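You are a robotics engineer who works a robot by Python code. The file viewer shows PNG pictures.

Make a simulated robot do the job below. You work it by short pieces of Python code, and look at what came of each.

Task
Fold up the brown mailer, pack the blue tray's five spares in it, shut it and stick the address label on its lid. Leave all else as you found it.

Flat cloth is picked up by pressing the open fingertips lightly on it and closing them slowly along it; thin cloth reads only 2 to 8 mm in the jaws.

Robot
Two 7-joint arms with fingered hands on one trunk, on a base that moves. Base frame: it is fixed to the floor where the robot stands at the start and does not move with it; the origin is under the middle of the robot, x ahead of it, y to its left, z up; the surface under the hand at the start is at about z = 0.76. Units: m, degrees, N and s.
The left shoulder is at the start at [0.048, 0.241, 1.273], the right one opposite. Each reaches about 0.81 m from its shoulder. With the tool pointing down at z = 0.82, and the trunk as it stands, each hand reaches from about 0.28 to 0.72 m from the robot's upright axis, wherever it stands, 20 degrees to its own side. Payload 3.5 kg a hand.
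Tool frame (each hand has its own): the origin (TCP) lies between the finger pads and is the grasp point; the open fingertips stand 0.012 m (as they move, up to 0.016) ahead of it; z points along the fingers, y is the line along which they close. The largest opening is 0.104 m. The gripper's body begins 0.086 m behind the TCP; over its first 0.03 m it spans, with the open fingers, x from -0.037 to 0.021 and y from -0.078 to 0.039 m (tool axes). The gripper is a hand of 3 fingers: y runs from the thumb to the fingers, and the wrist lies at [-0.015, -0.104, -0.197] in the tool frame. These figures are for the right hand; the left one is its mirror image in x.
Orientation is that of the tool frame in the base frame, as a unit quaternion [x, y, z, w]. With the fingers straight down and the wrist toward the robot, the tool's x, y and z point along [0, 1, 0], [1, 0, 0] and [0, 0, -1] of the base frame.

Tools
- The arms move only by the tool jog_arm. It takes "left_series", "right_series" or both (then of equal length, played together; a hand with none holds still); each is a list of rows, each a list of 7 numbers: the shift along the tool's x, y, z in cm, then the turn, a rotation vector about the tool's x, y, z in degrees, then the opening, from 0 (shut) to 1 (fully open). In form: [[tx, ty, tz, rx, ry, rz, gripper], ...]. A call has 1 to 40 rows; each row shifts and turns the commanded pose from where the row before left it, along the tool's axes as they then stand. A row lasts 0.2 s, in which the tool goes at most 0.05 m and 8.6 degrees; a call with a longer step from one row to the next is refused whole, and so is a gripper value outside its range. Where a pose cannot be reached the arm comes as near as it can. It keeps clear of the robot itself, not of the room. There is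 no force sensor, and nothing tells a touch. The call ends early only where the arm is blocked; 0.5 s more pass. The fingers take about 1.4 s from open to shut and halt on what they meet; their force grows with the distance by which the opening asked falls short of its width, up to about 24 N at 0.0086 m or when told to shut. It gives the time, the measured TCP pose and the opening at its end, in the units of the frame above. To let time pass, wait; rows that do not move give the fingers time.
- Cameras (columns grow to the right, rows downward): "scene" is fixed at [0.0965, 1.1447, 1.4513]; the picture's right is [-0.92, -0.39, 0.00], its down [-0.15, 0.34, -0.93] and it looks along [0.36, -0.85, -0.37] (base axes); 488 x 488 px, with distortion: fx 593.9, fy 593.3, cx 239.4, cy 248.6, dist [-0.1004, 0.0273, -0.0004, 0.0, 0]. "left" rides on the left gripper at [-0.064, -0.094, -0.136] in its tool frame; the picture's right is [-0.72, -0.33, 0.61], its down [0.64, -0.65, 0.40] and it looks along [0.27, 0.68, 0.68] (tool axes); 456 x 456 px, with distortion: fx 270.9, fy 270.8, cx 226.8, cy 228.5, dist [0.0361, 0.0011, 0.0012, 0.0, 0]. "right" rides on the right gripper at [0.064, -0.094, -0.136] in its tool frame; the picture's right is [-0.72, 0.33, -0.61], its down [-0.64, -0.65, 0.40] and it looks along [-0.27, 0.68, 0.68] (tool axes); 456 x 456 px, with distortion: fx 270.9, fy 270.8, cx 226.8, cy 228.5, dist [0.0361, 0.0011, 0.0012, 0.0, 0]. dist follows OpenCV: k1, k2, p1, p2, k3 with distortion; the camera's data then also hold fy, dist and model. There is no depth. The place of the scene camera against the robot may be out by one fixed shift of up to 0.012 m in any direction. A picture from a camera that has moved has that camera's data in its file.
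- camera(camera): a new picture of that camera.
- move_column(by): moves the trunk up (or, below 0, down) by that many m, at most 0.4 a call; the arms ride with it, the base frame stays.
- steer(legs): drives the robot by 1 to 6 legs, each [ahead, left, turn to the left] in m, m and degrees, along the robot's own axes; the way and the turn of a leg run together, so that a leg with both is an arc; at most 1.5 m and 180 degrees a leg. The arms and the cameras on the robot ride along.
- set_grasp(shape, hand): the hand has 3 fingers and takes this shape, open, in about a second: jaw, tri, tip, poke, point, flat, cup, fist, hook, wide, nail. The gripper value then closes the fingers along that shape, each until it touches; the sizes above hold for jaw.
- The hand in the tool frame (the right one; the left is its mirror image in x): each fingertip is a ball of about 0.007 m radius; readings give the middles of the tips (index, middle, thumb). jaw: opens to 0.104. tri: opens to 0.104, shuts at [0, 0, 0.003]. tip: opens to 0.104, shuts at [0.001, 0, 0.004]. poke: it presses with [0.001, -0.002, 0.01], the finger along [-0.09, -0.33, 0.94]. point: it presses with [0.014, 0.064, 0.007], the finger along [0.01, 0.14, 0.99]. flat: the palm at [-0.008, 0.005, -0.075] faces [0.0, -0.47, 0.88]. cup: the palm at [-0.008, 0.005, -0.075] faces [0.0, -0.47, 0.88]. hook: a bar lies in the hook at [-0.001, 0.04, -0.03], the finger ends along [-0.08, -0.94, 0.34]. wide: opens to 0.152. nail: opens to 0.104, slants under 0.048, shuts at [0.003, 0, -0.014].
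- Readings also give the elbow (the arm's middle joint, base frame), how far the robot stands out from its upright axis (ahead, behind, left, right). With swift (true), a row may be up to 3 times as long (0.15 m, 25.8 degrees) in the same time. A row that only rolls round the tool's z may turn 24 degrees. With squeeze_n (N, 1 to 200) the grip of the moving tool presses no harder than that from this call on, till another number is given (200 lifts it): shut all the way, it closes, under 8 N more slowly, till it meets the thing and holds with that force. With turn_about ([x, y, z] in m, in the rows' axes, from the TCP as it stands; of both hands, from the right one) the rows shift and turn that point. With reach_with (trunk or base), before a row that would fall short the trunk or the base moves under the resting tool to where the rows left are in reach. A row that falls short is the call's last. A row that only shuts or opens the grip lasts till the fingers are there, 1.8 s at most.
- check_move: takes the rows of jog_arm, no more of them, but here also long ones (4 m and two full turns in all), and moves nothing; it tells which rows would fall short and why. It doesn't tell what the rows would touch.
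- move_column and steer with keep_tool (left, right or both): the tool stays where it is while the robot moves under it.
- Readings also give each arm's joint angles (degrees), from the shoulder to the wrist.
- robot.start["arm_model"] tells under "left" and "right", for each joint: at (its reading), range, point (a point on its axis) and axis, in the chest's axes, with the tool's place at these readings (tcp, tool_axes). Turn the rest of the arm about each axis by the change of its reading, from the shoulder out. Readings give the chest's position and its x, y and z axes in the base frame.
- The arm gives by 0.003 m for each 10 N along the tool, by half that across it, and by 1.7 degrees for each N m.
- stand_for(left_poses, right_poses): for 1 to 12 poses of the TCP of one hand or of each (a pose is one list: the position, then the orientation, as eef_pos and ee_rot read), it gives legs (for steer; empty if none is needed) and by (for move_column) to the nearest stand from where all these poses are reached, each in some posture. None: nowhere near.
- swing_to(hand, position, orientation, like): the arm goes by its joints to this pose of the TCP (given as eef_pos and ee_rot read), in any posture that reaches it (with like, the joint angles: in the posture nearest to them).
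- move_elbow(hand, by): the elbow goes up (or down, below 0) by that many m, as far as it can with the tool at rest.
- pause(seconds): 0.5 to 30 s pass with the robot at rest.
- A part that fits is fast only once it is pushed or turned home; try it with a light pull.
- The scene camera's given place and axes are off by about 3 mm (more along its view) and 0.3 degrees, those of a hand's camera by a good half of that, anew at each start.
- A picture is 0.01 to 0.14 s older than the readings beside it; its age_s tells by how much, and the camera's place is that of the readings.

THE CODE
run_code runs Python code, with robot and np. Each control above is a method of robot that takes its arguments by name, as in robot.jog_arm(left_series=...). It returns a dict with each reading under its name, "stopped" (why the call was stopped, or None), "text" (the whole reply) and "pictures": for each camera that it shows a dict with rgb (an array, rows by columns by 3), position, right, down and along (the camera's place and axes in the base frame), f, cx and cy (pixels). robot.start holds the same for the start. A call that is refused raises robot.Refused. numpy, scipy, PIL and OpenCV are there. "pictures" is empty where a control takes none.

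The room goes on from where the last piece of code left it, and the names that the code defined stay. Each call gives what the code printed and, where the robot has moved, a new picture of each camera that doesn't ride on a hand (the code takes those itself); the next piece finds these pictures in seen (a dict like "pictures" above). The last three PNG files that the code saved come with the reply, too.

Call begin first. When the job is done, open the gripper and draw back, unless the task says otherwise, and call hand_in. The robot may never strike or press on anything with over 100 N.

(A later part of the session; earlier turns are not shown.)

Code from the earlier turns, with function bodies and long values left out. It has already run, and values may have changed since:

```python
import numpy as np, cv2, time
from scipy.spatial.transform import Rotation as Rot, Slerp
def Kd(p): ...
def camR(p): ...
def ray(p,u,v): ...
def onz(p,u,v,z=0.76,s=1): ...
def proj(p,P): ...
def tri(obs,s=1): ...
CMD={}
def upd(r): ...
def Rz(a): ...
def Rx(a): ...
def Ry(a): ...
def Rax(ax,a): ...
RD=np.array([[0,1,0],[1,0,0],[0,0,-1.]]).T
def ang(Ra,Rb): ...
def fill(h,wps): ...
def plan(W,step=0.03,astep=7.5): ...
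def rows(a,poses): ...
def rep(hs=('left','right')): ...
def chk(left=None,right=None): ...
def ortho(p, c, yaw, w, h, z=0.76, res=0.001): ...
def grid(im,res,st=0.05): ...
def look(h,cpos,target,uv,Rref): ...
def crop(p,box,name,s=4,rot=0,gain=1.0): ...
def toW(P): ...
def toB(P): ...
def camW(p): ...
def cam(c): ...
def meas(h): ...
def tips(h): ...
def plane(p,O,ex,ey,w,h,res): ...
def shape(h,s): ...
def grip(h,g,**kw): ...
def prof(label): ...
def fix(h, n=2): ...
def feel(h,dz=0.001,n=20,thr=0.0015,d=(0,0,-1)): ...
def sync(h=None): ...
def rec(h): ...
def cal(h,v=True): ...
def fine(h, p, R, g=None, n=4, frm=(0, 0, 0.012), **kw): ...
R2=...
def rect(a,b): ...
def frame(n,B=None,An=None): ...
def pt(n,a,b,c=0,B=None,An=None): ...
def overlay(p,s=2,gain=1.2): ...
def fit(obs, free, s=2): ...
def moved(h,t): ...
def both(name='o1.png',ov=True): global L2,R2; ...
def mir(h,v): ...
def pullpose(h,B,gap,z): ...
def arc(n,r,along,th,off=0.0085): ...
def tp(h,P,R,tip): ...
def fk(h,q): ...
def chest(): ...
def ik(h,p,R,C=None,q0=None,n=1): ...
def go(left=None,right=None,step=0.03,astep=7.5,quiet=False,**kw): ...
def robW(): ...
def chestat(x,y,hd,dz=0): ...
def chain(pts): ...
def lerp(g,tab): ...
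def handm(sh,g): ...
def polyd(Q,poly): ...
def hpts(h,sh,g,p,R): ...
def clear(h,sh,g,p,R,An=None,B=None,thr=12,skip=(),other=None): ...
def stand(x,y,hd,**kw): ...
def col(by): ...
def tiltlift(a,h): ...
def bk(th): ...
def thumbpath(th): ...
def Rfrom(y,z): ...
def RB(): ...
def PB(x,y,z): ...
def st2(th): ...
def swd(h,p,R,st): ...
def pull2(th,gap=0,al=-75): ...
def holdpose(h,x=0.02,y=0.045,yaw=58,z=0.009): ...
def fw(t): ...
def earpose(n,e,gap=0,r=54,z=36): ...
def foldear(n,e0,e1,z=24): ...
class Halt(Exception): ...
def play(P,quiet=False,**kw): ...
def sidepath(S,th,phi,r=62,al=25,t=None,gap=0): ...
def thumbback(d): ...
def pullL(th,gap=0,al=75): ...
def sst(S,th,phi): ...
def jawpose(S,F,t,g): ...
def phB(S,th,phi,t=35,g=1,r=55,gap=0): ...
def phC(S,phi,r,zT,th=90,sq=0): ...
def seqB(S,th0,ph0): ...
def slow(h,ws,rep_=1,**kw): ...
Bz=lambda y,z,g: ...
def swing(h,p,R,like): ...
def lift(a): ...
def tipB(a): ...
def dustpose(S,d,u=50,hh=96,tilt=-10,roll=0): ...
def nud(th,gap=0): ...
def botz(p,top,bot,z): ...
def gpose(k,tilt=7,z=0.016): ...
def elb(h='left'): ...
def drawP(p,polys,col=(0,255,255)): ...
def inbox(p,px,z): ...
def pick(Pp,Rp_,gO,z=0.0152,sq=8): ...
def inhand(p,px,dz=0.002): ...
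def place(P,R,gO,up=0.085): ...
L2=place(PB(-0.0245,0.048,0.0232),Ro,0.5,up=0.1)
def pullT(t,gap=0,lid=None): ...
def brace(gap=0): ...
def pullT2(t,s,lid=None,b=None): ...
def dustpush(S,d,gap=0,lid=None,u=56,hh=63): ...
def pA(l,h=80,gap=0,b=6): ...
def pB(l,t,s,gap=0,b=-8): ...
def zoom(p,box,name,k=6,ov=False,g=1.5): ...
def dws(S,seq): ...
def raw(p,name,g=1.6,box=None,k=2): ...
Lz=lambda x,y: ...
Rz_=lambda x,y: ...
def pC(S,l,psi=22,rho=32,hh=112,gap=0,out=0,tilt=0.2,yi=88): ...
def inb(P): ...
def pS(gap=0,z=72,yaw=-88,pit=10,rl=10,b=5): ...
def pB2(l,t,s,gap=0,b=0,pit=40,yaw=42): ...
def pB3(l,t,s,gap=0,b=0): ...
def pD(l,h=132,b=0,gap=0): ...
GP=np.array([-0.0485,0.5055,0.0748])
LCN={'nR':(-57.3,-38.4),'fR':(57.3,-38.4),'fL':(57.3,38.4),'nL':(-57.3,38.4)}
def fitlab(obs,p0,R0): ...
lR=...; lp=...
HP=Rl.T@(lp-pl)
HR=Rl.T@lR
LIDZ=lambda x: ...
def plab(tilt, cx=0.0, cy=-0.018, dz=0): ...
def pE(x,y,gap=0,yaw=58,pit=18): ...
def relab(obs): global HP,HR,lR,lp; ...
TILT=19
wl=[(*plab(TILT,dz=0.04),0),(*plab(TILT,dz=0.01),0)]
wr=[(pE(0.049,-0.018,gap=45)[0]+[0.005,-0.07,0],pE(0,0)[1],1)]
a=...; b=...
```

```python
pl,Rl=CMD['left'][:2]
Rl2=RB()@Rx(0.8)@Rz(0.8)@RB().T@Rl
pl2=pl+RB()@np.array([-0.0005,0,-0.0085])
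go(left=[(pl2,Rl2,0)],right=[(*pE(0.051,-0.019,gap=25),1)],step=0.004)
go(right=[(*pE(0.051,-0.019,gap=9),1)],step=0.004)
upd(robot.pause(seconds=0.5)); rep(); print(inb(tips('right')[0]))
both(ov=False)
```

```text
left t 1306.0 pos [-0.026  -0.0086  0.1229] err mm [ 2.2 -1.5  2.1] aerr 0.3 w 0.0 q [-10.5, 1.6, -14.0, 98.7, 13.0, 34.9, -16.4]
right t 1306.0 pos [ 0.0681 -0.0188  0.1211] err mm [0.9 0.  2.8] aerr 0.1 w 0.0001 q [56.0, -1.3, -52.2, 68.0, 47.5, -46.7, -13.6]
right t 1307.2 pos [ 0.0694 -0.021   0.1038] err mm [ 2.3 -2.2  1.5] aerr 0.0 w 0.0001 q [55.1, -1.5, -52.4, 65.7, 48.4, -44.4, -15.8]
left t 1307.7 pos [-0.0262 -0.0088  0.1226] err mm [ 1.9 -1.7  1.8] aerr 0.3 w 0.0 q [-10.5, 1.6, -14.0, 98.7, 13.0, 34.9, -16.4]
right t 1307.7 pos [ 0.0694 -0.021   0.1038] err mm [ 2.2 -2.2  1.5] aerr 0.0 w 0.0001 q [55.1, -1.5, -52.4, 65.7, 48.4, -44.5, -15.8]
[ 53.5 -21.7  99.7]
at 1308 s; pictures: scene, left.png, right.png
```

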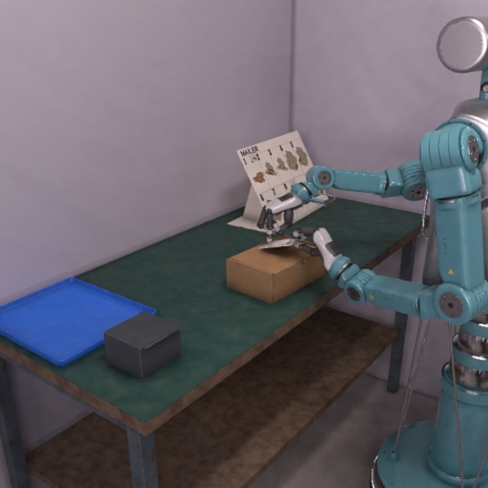

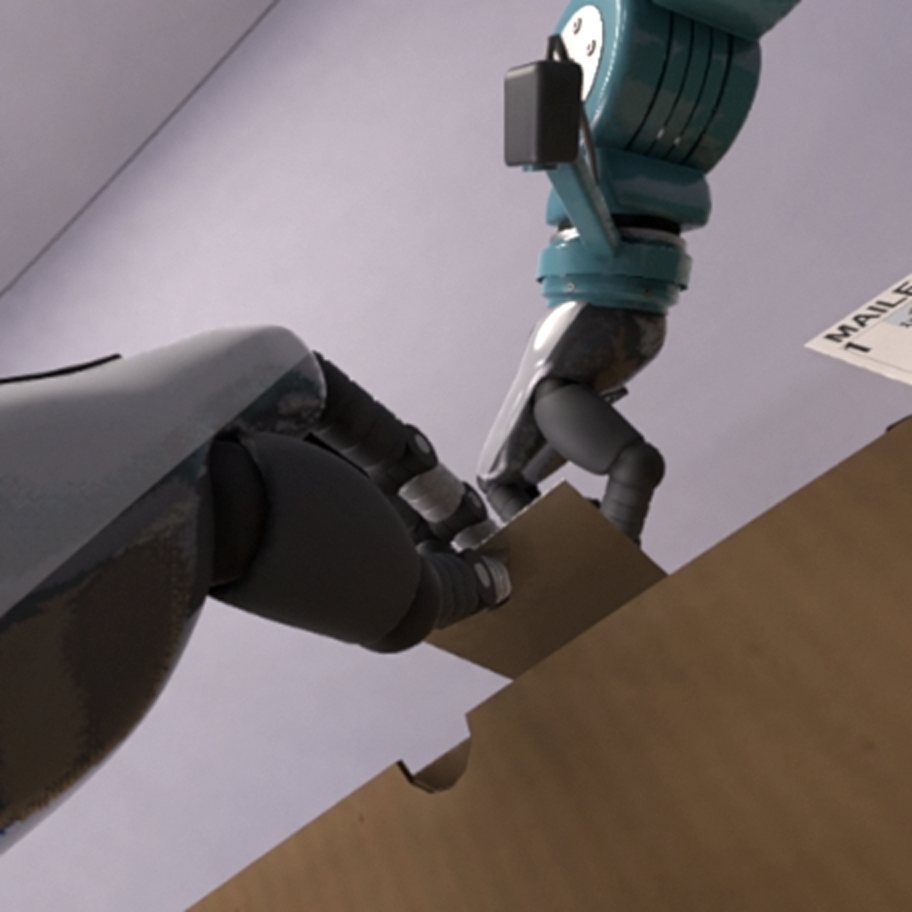

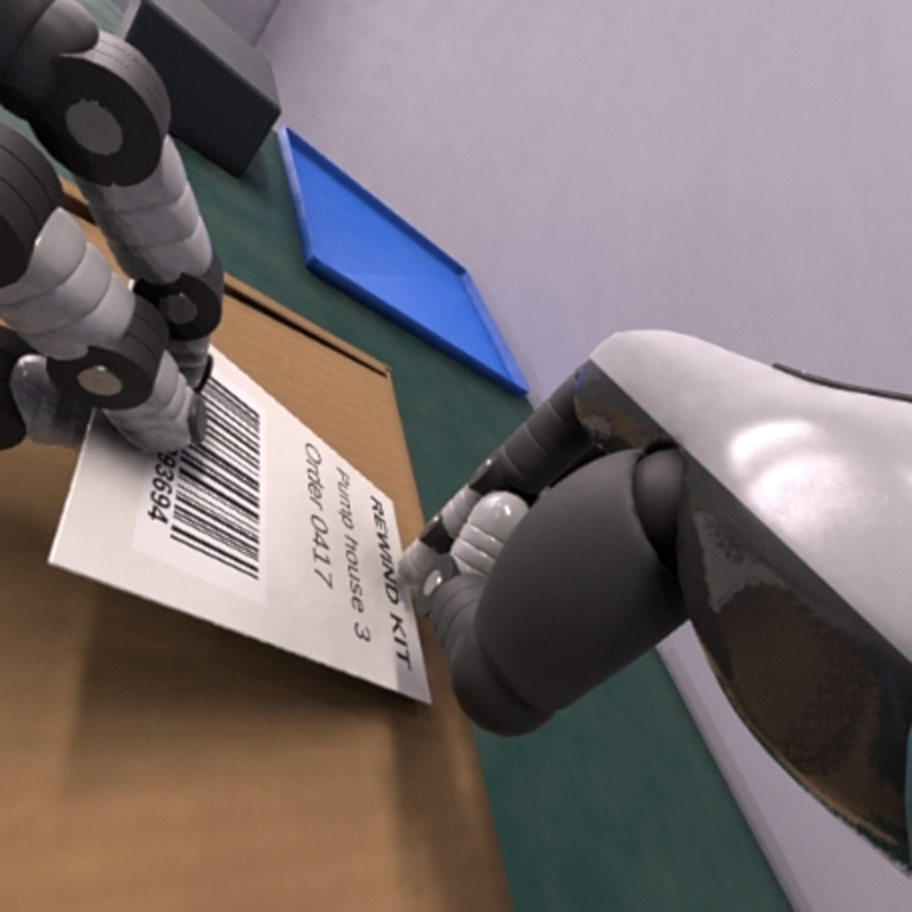

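```python
relab([(L2,566,482,'nR'),(R2,49,562,'nR'),(R2,431,704,'fR'),(R2,392,499,'fL')])
for gap in (4,2,0.5,-1):
    go(right=[(*pE(0.049,-0.018,gap=gap),1)],quiet=True); upd(robot.pause(seconds=0.5))
    print(gap,np.round((meas('right')[0]-CMD['right'][0])*1000,1),inb(tips('right')[0]),np.round((meas('left')[0]-CMD['left'][0])*1000,1))
both(ov=False)
```

```text
res [-4.7 -0.   0.1  2.5 -0.6 -1.5  0.9  1.7]
label [  7.  -18.  104.4] [ 0.2 18.3  0.2] corners {'nR': [-47.3, -56.6, 122.2], 'fR': [61.5, -56.1, 86.3], 'fL': [61.3, 20.7, 86.6], 'nL': [-47.5, 20.2, 122.5]}
4 [ 1.3 -1.   1.4] [ 50.6 -19.5  94.6] [ 1.9 -1.7  1.8]
2 [ 1.8 -2.1  2.4] [ 51.1 -20.6  93.6] [ 1.9 -1.7  1.8]
0.5 [ 1.6 -0.8  2.7] [ 51.4 -16.9  92.3] [ 1.8 -1.7  1.9]
-1 [1.3 0.  3.3] [ 50.7 -15.9  92.1] [ 0.1 -0.6  1.5]
at 1313 s; pictures: scene, left.png, right.png
```

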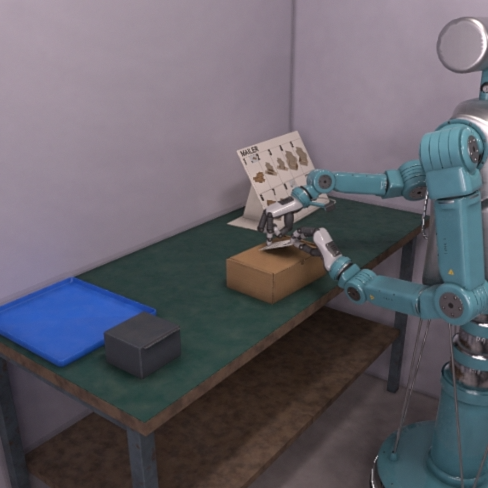

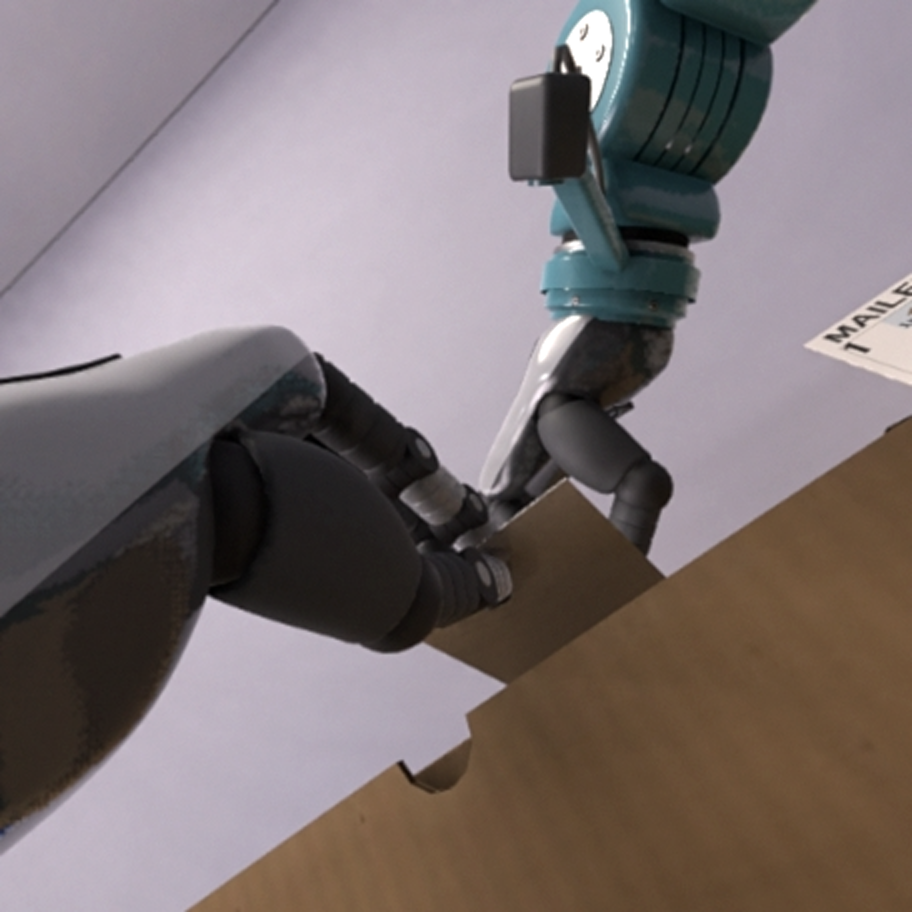

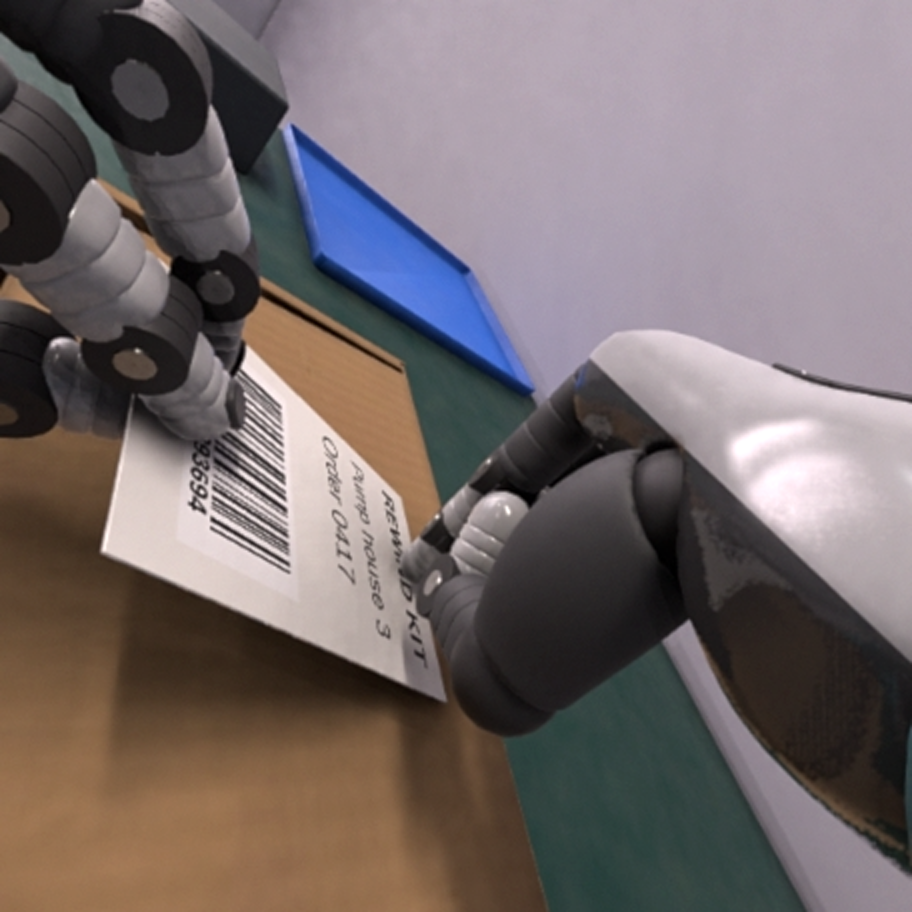

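```python
pl,Rl=CMD['left'][:2]; pl=pl.copy()
grip('left',0.1,squeeze_n=200); upd(robot.pause(seconds=0.5)); print(inb(tips('left')[2]),np.round((meas('right')[0]-CMD['right'][0])*1000,1))
d=RB()@np.array([-1,0,0])
go(left=[(pl+d*0.008+[0,0,-0.001],Rl,0.1),(pl+d*0.018+[0,0,-0.003],Rl,0.1),(pl+d*0.035+[0,0,-0.003],Rl,0.1)],right=[(*pE(0.049,-0.018,gap=-1.5),1),(*pE(0.049,-0.018,gap=-2),1),(*pE(0.049,-0.018,gap=-2.5),1)],step=0.003)
upd(robot.pause(seconds=0.7)); rep()
both(ov=False)
```

```text
[-43.7 -17.3 106.2] [ 0.2 -0.2  2.6]
left t 1317.7 pos [-0.0634 -0.0057  0.1185] err mm [-0.4 -1.5  0.7] aerr 0.1 w 0.0122 q [-16.7, 2.7, -14.5, 102.2, 12.4, 37.7, -16.5]
right t 1317.7 pos [ 0.0659 -0.0181  0.0917] err mm [ 0.7 -0.4  0.9] aerr 0.1 w 0.0001 q [55.1, -1.1, -54.9, 64.9, 48.9, -42.0, -14.9]
left t 1318.4 pos [-0.0633 -0.0058  0.1184] err mm [-0.2 -1.6  0.6] aerr 0.3 w 0.0122 q [-16.7, 2.6, -14.5, 102.2, 12.4, 37.7, -16.5]
right t 1318.4 pos [ 0.0659 -0.018   0.0917] err mm [ 0.7 -0.3  0.9] aerr 0.0 w 0.0001 q [55.1, -1.2, -54.9, 64.9, 48.9, -42.1, -14.9]
at 1318 s; pictures: scene, left.png, right.png
```

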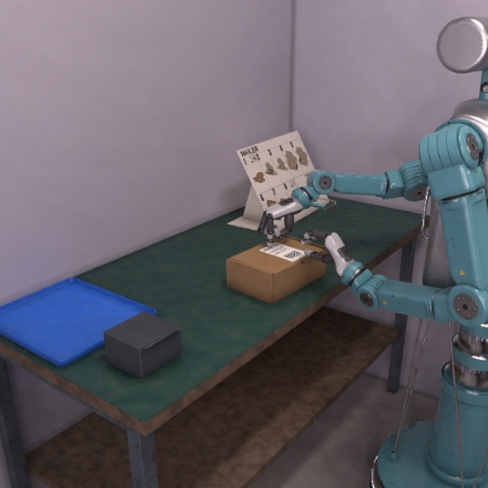

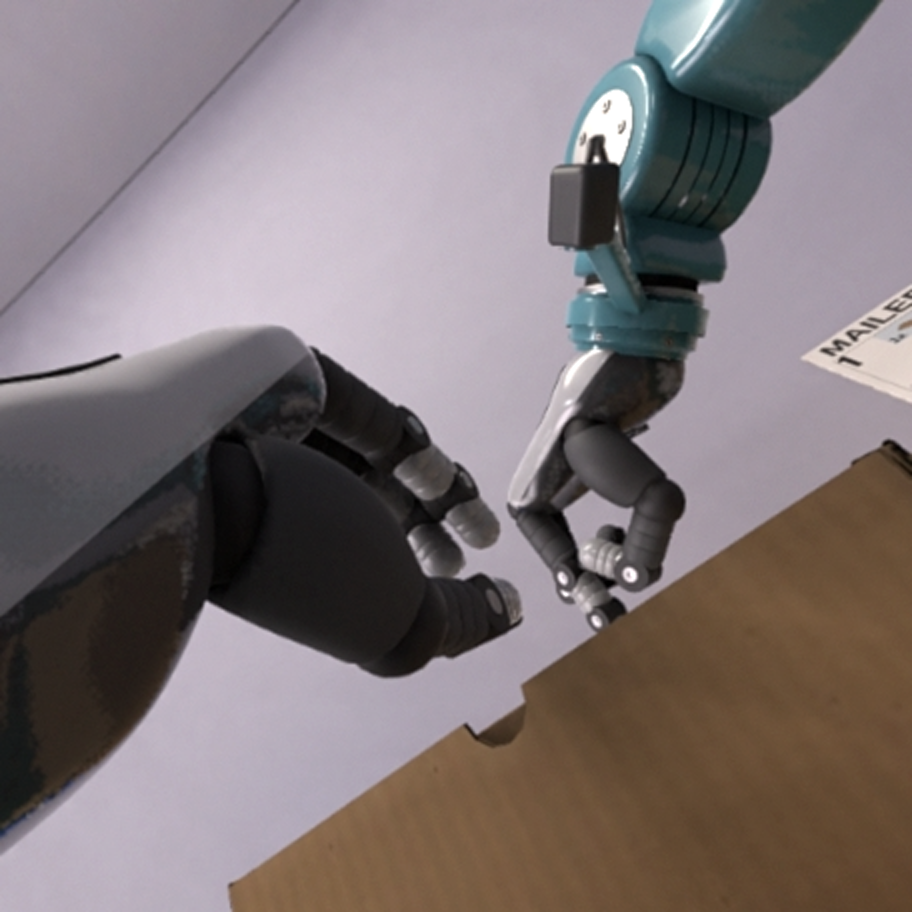

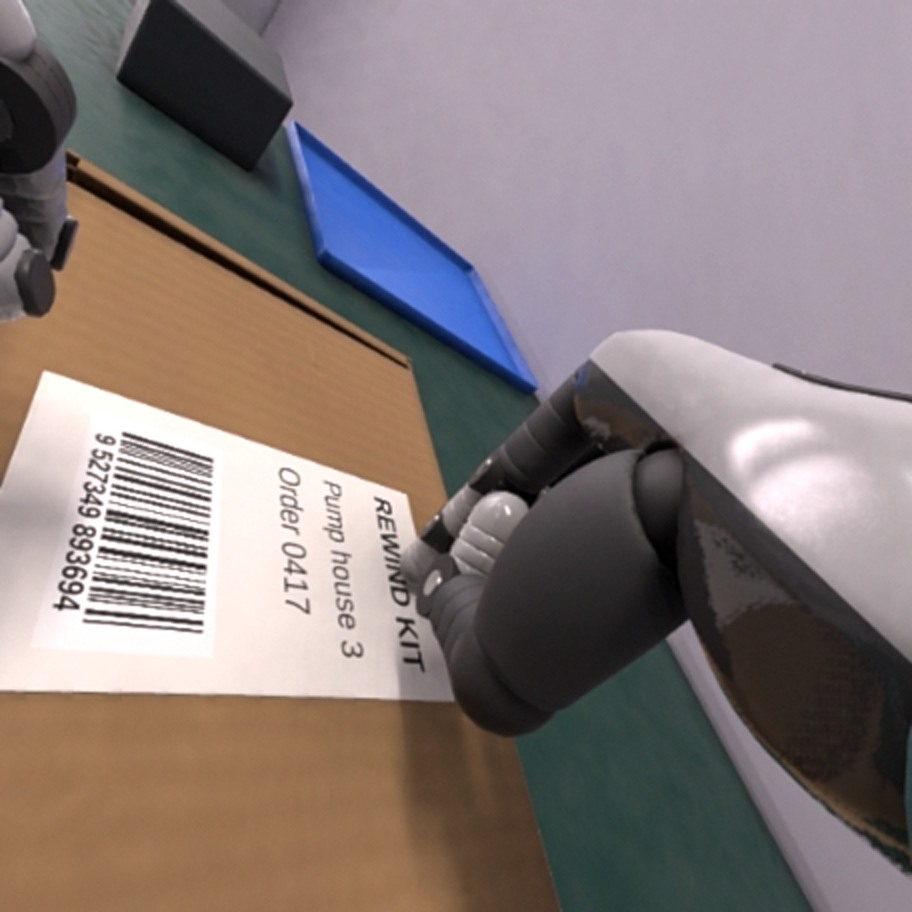

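```python
pl,Rl=CMD['left'][:2]; pl=pl.copy()
RV=Rz(-30)@Rx(-20)@Ry(-10)@RD
wl=[(pl+[-0.025,0.02,0.02],Rl,0.1),(np.array([-0.07,0.12,0.17]),Rz(-15)@Ry(-50)@RD,0.5),(np.array([-0.03,0.21,0.17]),RV,1)]
a=chk(left=wl)
if 'every row' in a['text']: go(left=wl,step=0.02)
def press(x,y,g0=1.0,lag=2.6,hold=1.0,start=True):
    if start:
        go(right=[(*pE(x,y,gap=9),1)],quiet=True,step=0.015); upd(robot.pause(seconds=0.5))
        e0=(meas('right')[0]-CMD['right'][0])[2]*1000
    else: e0=0.5
    g=g0
    while g>-9:
        go(right=[(*pE(x,y,gap=g),1)],quiet=True,step=0.004); upd(robot.pause(seconds=0.5))
        e=(meas('right')[0]-CMD['right'][0])[2]*1000
        if e-max(min(e0,1.0),0)>lag: break
        g-=1.5
    upd(robot.pause(seconds=hold))
    print((x,y),'gap',g,'e0',round(e0,1),'lag',round(e,1),'tip',inb(tips('right')[0]))
    go(right=[(*pE(x,y,gap=9),1)],quiet=True,step=0.005)
press(0.049,-0.018,g0=-3.5,start=False)
both(ov=False)
```

```text
every row is in reach
left fingertips at the last pose, as now bent (base frame): [[0.583, -0.062, 0.931], [0.593, -0.05, 0.925], [0.567, -0.041, 0.926]]
left t 1322.0 pos [-0.0294  0.2076  0.1706] err mm [ 0.6 -2.4  0.6] aerr 0.3 w 0.0986 q [16.6, 73.6, -13.9, 99.9, 107.5, -49.0, -20.9]
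(0.049, -0.018) gap -6.5 e0 0.5 lag 4.1 tip [ 49.  -13.7  87.4]
at 1328 s; pictures: scene, left.png, right.png
```

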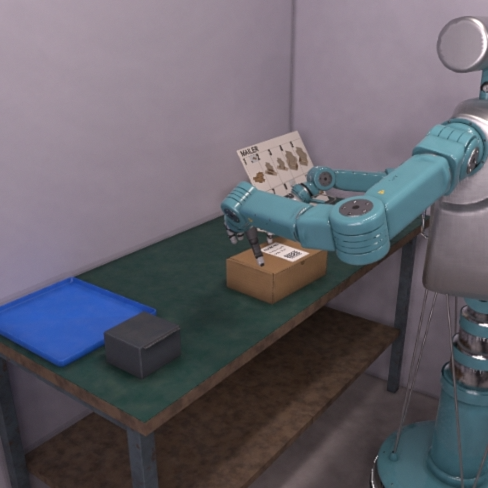

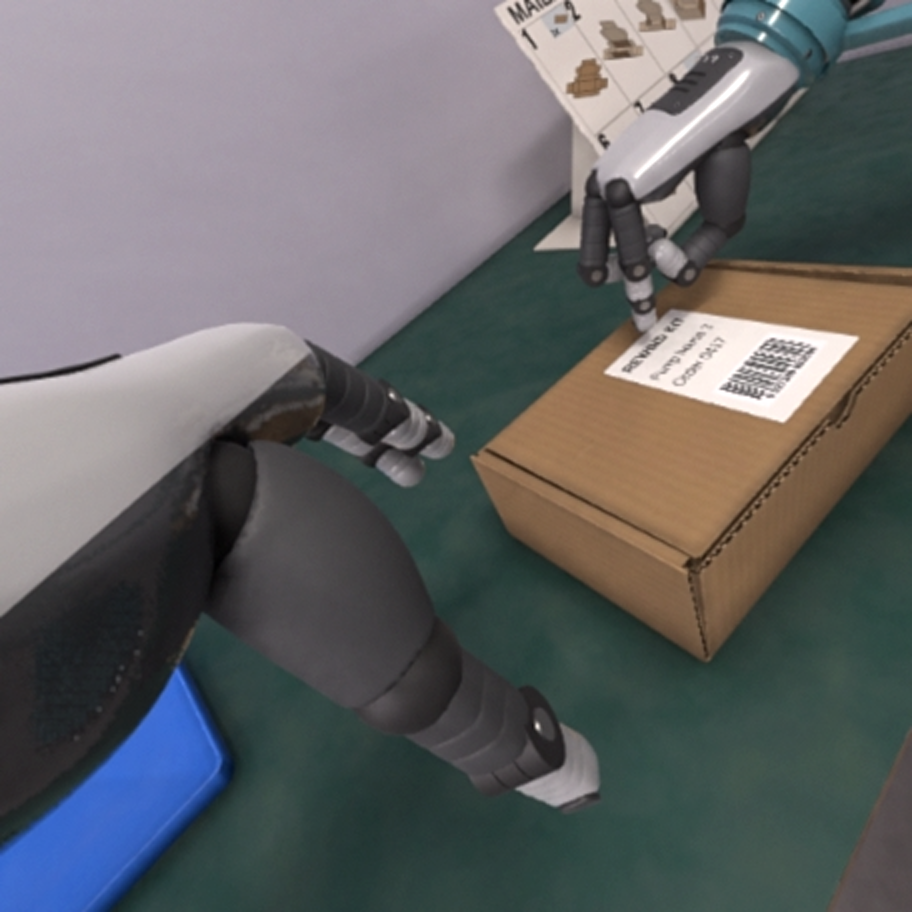

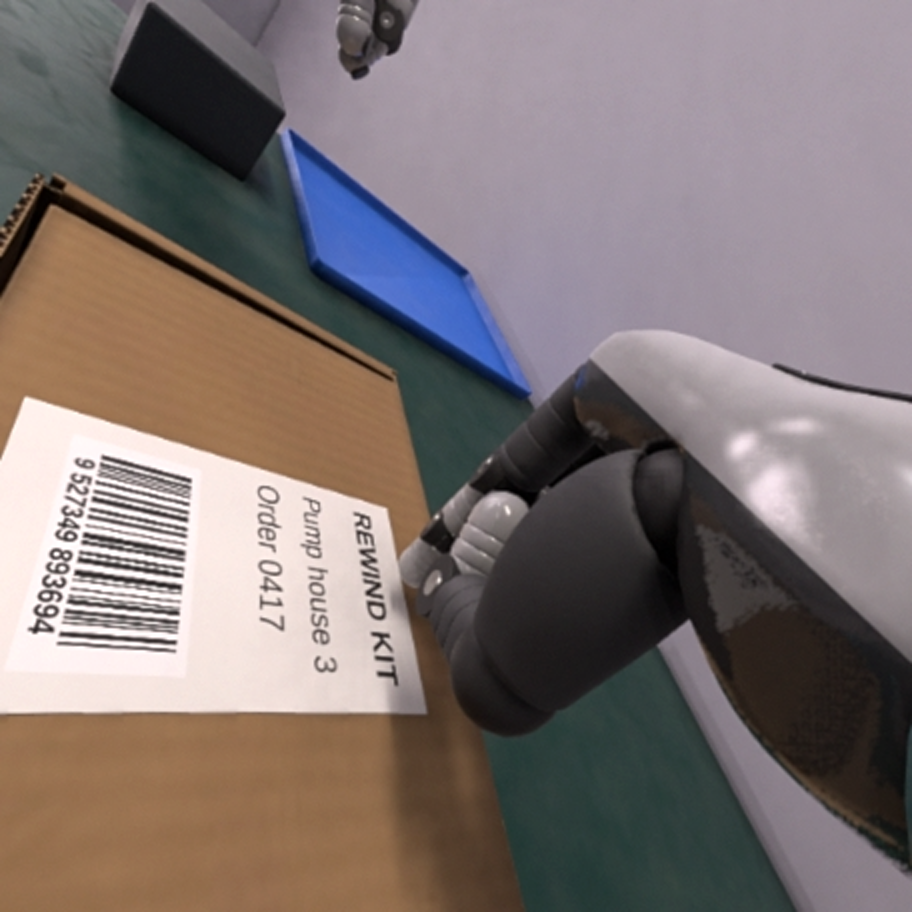

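```python
cs=[inb(onz(L2,u,v,z,2)) for u,v,z in [(605,374,0.083),(672,310,0.083),(858,337,0.079),(785,422,0.079)]]; print(cs,np.mean(cs,0))
for x,y in [(0.003,-0.018),(0.043,0.008),(0.043,-0.044),(0.003,-0.044),(-0.04,-0.044),(-0.04,-0.018),(-0.04,0.008),(0.003,0.008)]:
    press(x,y,g0=-1.5,lag=2.2)
both(ov=False)
```

```text
[array([52.2, 21.2, 82. ]), array([ 54.4, -54.2,  82. ]), array([-57.7, -58.4,  78. ]), array([-60.3,  16.7,  78. ])] [ -2.85  -18.675  80.   ]
(0.003, -0.018) gap -4.5 e0 0.7 lag 3.1 tip [  2.7 -18.3  86.5]
(0.043, 0.008) gap -1.5 e0 2.4 lag 3.3 tip [43.9  8.5 91.6]
(0.043, -0.044) gap -6.0 e0 2.3 lag 4.2 tip [ 42.9 -41.9  89.6]
(0.003, -0.044) gap -4.5 e0 1.5 lag 4.8 tip [  4.1 -42.4  88.1]
(-0.04, -0.044) gap -3.0 e0 4.4 lag 4.1 tip [-40.2 -46.4  86.4]
(-0.04, -0.018) gap -3.0 e0 1.7 lag 4.1 tip [-40.4 -18.4  86.5]
(-0.04, 0.008) gap -3.0 e0 0.7 lag 3.0 tip [-40.3   7.2  86.2]
(0.003, 0.008) gap -3.0 e0 2.8 lag 3.8 tip [ 2.   5.3 87.7]
at 1392 s; pictures: scene, left.png, right.png
```

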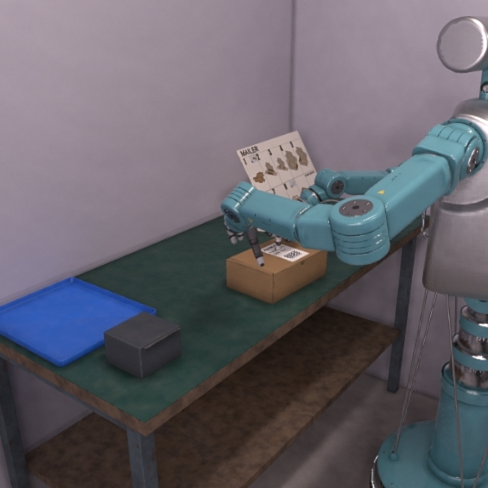

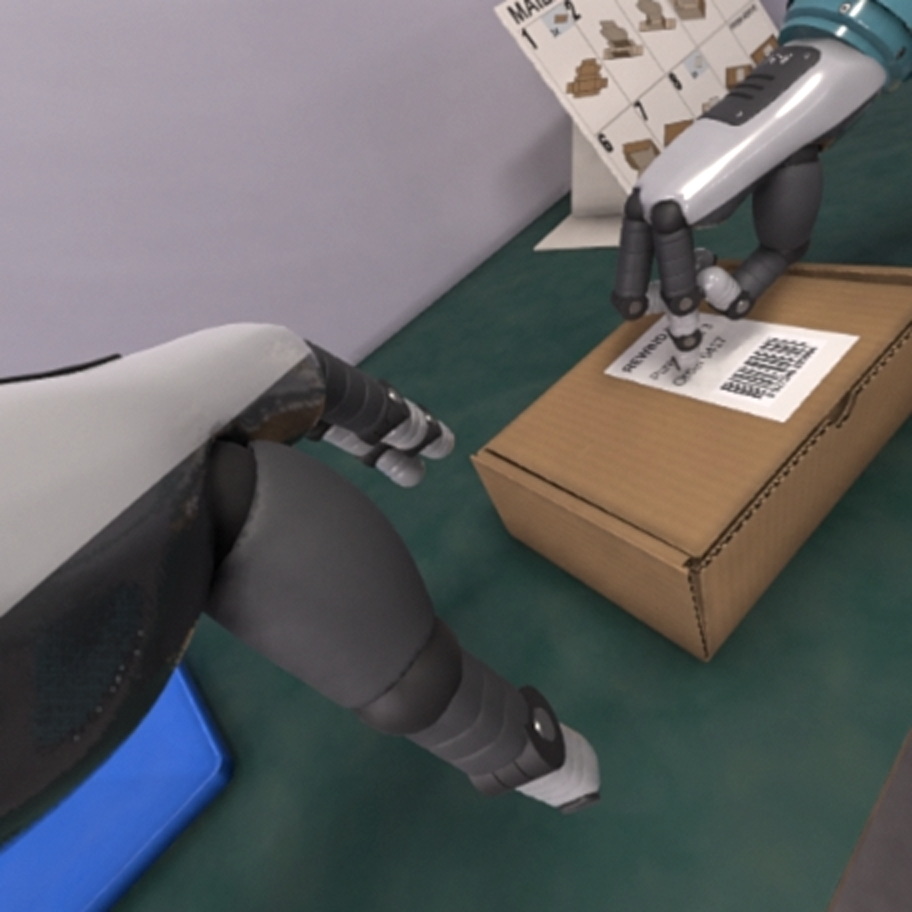

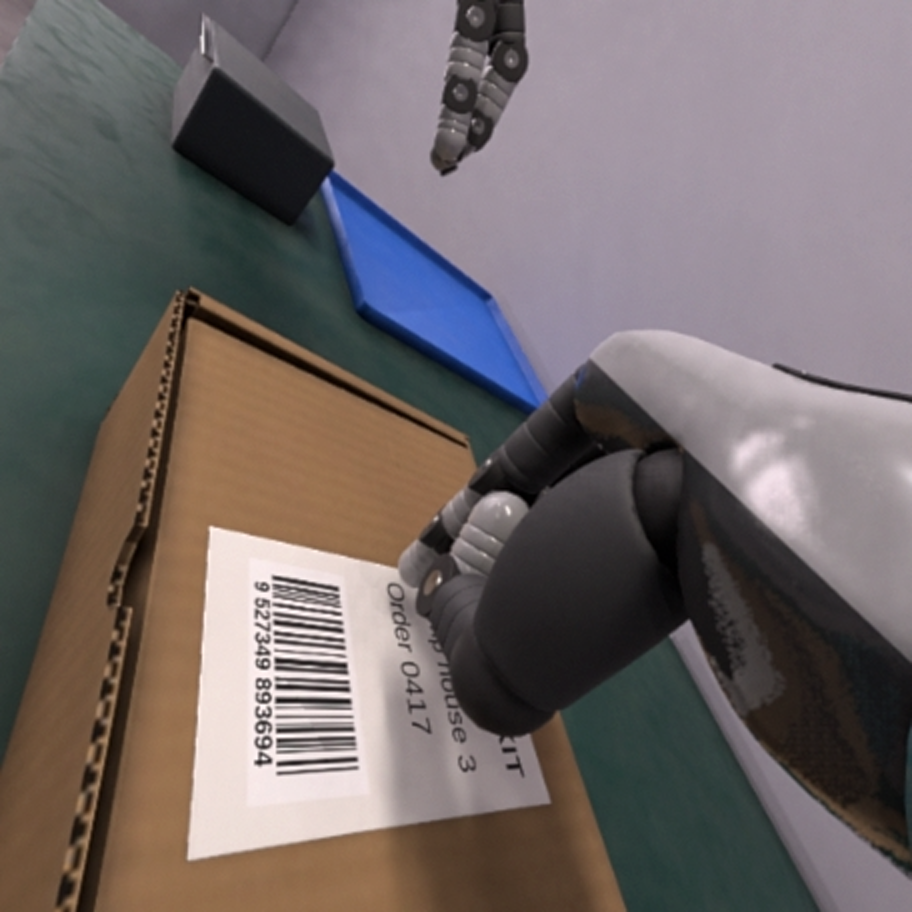

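```python
La=L2
press(0.043,0.008,g0=-4,lag=2.2)
go(right=[(*pE(0.04,0.004,gap=-3.2),1)],quiet=True,step=0.004); upd(robot.pause(seconds=0.5)); print(np.round((meas('right')[0]-CMD['right'][0])*1000,1),inb(tips('right')[0]))
go(right=[(*pE(0.04,-0.008,gap=-3.2),1)],quiet=True,step=0.002); upd(robot.pause(seconds=0.5)); print(np.round((meas('right')[0]-CMD['right'][0])*1000,1),inb(tips('right')[0]))
go(right=[(*pE(0.04,-0.008,gap=15),1),(pE(0.04,-0.008,gap=60)[0]+[-0.02,-0.1,0],pE(0,0)[1],1)],quiet=True,step=0.01)
upd(robot.pause(seconds=1))
both(ov=False)
raw(La,'a.png',g=1.0,box=(450,240,912,680)); raw(L2,'b.png',g=1.0,box=(450,240,912,680))
```

```text
(0.043, 0.008) gap -4 e0 4.4 lag 3.4 tip [42.2  6.6 87.8]
[-0.7 -0.7  2.7] [39.7  4.3 88.8]
[-0.3 -0.   3.8] [40.  -7.  89.9]
at 1409 s; pictures: scene, right.png, a.png, b.png
```

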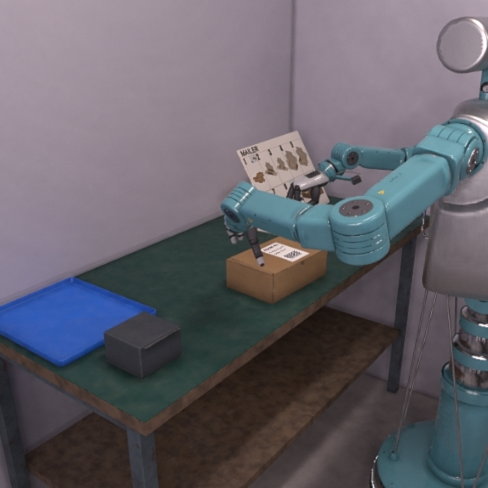

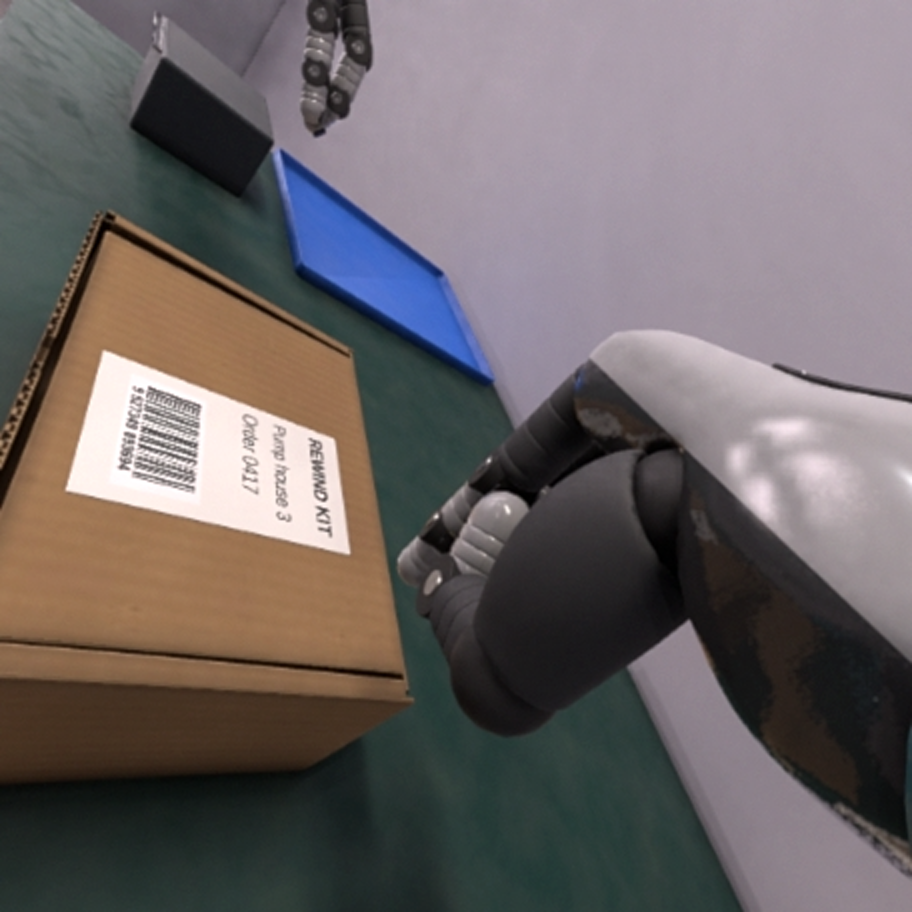

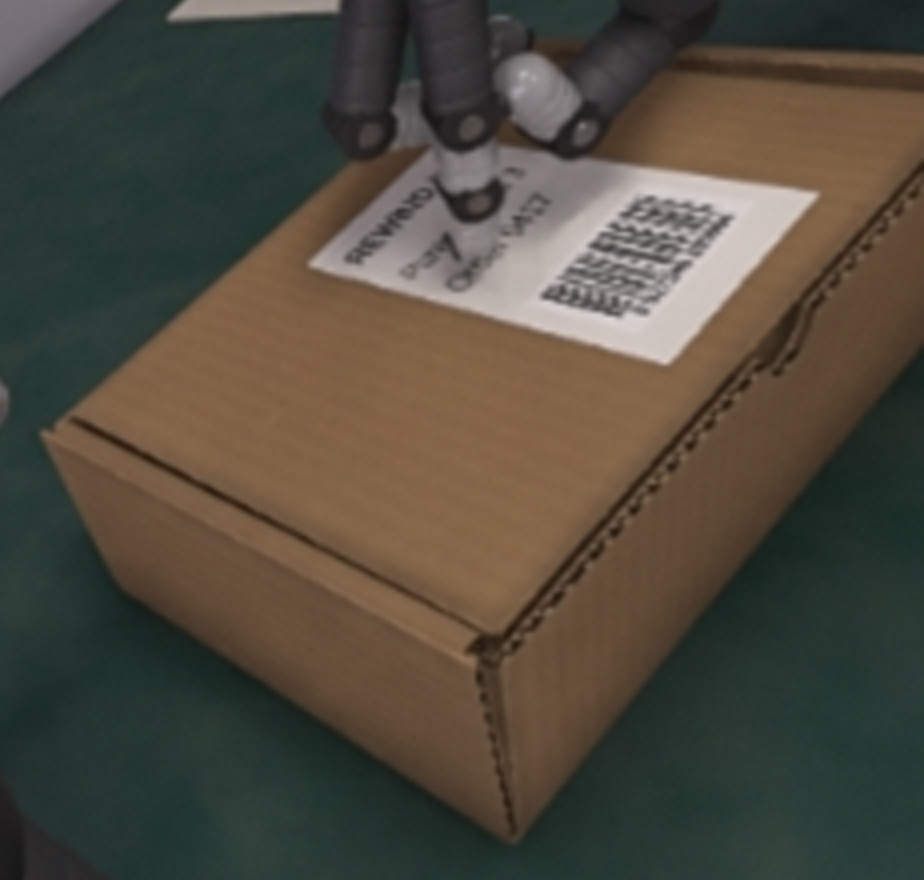

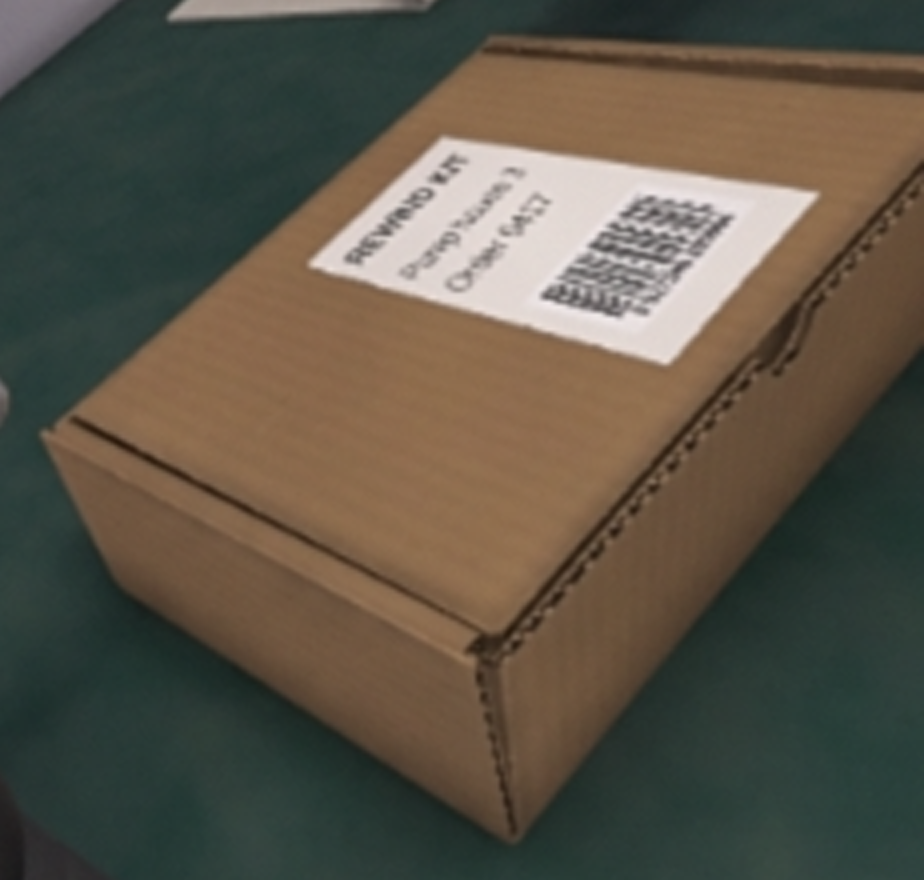

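```python
def tipdef():
    v=[]
    for i in range(3):
        upd(robot.pause(seconds=0.5)); p,R=meas('right')[:2]; v.append(np.r_[R.T@(tips('right')[0]-p)*1000,(p-CMD['right'][0])[2]*1000,inb(tips('right')[0])[2]])
    return np.round(np.mean(v,0),1)
go(right=[(*pE(0.003,-0.018,gap=15),1)],quiet=True,step=0.015); print('free',tipdef())
for x,y in [(0.0,-0.018),(0.042,0.007),(0.042,-0.044),(0.0,-0.044),(-0.042,-0.044),(-0.042,-0.018),(-0.042,0.007),(0.0,0.007)]:
    go(right=[(*pE(x,y,gap=10),1)],quiet=True,step=0.015)
    go(right=[(*pE(x,y,gap=0),1),(*pE(x,y,gap=-6.5),1)],quiet=True,step=0.003)
    print((x,y),tipdef())
    go(right=[(*pE(x,y,gap=10),1)],quiet=True,step=0.006)
both(ov=False); La=L2
```

```text
free [  3.1  -0.3   2.8   2.  104.6]
(0.0, -0.018) [ 1.5 -0.6  3.1  5.7 86.3]
(0.042, 0.007) [ 2.3  0.6  2.9  5.  87.9]
(0.042, -0.044) [ 2.5 -0.3  2.5  6.3 89.4]
(0.0, -0.044) [ 1.8  0.3  2.6  6.5 87.9]
(-0.042, -0.044) [ 2.4 -0.2  2.7  5.8 85.3]
(-0.042, -0.018) [ 1.9 -0.1  2.9  4.9 84.2]
(-0.042, 0.007) [ 1.7  0.4  3.7  6.  84.7]
(0.0, 0.007) [ 1.7 -0.6  2.9  6.8 87.7]
at 1465 s; pictures: scene, left.png, right.png
```

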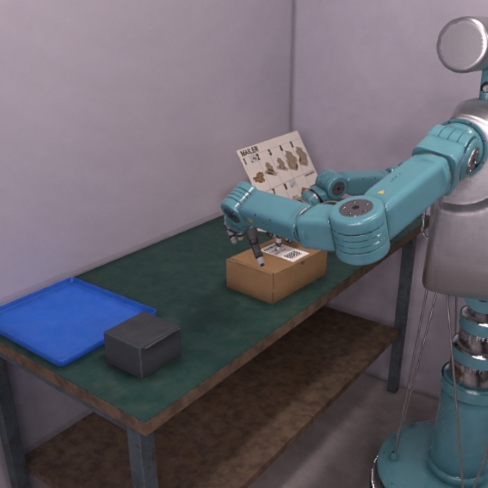

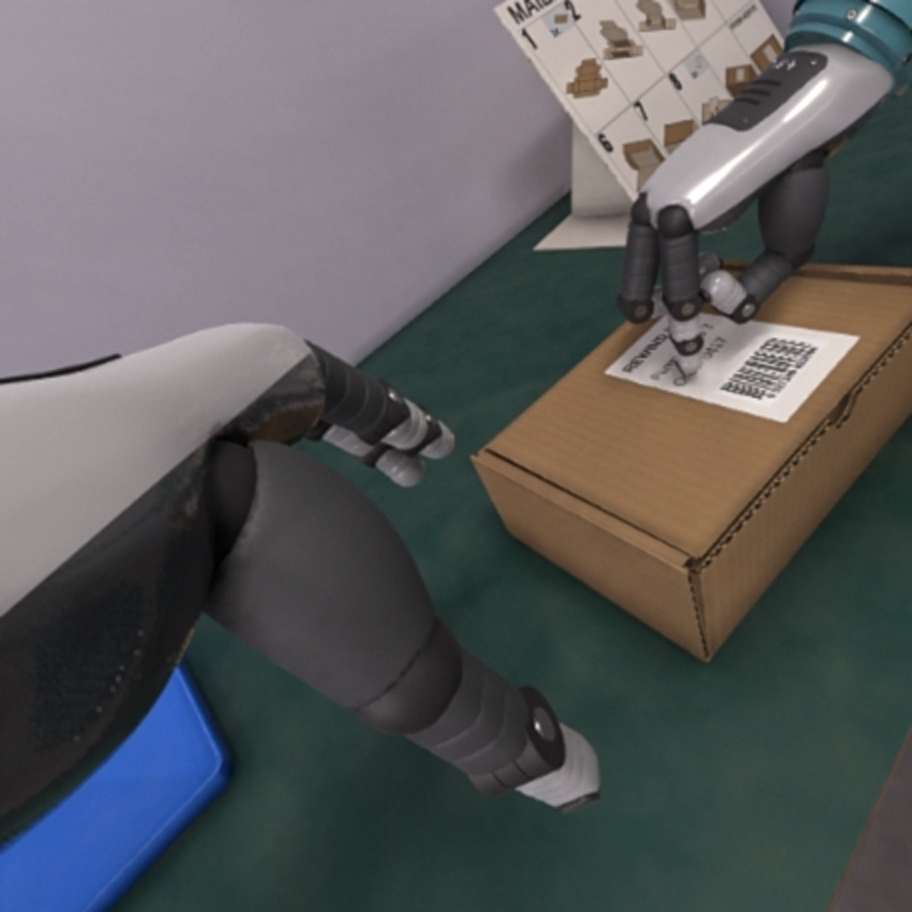

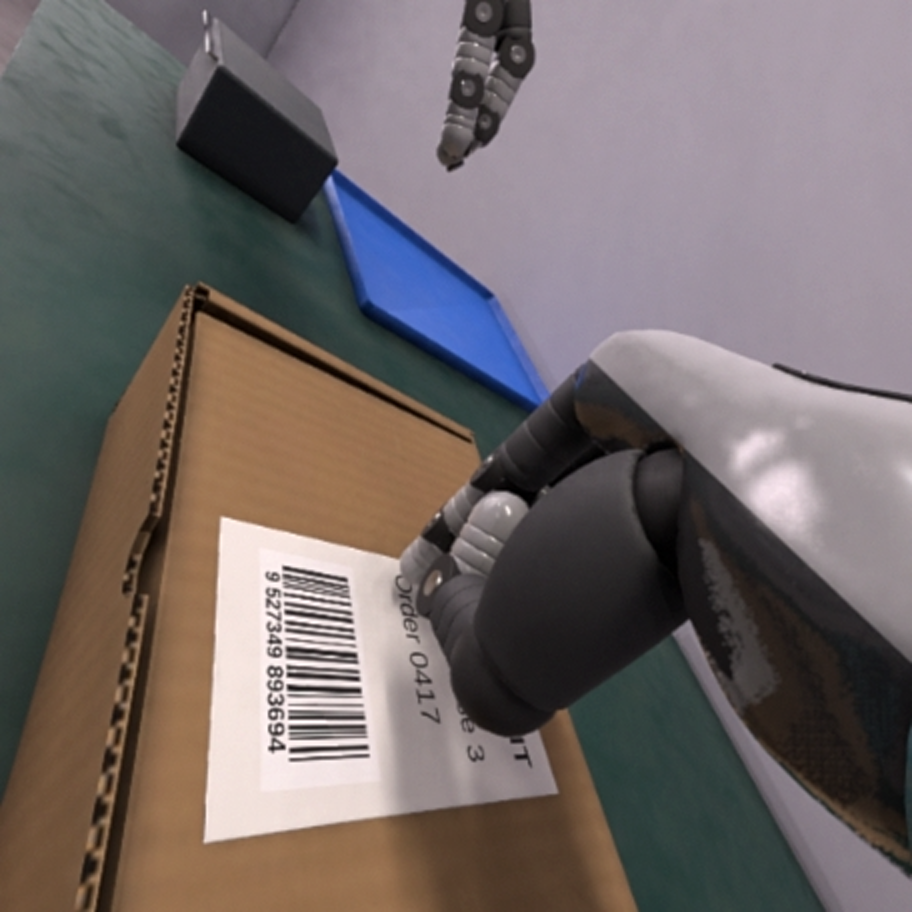

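```python
go(right=[(*pE(0.035,-0.012,gap=10),1)],quiet=True,step=0.015)
go(right=[(*pE(0.035,-0.012,gap=0),1),(*pE(0.035,-0.012,gap=-5),1)],quiet=True,step=0.003); print(tipdef(),inb(tips('right')[0]))
go(right=[(*pE(0.035,-0.024,gap=-5),1)],quiet=True,step=0.002); print(tipdef(),inb(tips('right')[0]))
go(right=[(*pE(0.035,-0.024,gap=15),1),(pE(0.04,-0.008,gap=60)[0]+[-0.02,-0.1,0],pE(0,0)[1],1)],quiet=True,step=0.01)
upd(robot.pause(seconds=1))
both(ov=False)
raw(La,'a.png',g=1.0,box=(450,240,912,680)); raw(L2,'b.png',g=1.0,box=(450,240,912,680))
```

```text
[ 1.8 -0.6  3.3  3.9 87.3] [ 35.3 -14.8  86.7]
[ 1.9  0.8  2.9  4.6 88.9] [ 34.6 -24.3  88.1]
at 1480 s; pictures: scene, right.png, a.png, b.png
```

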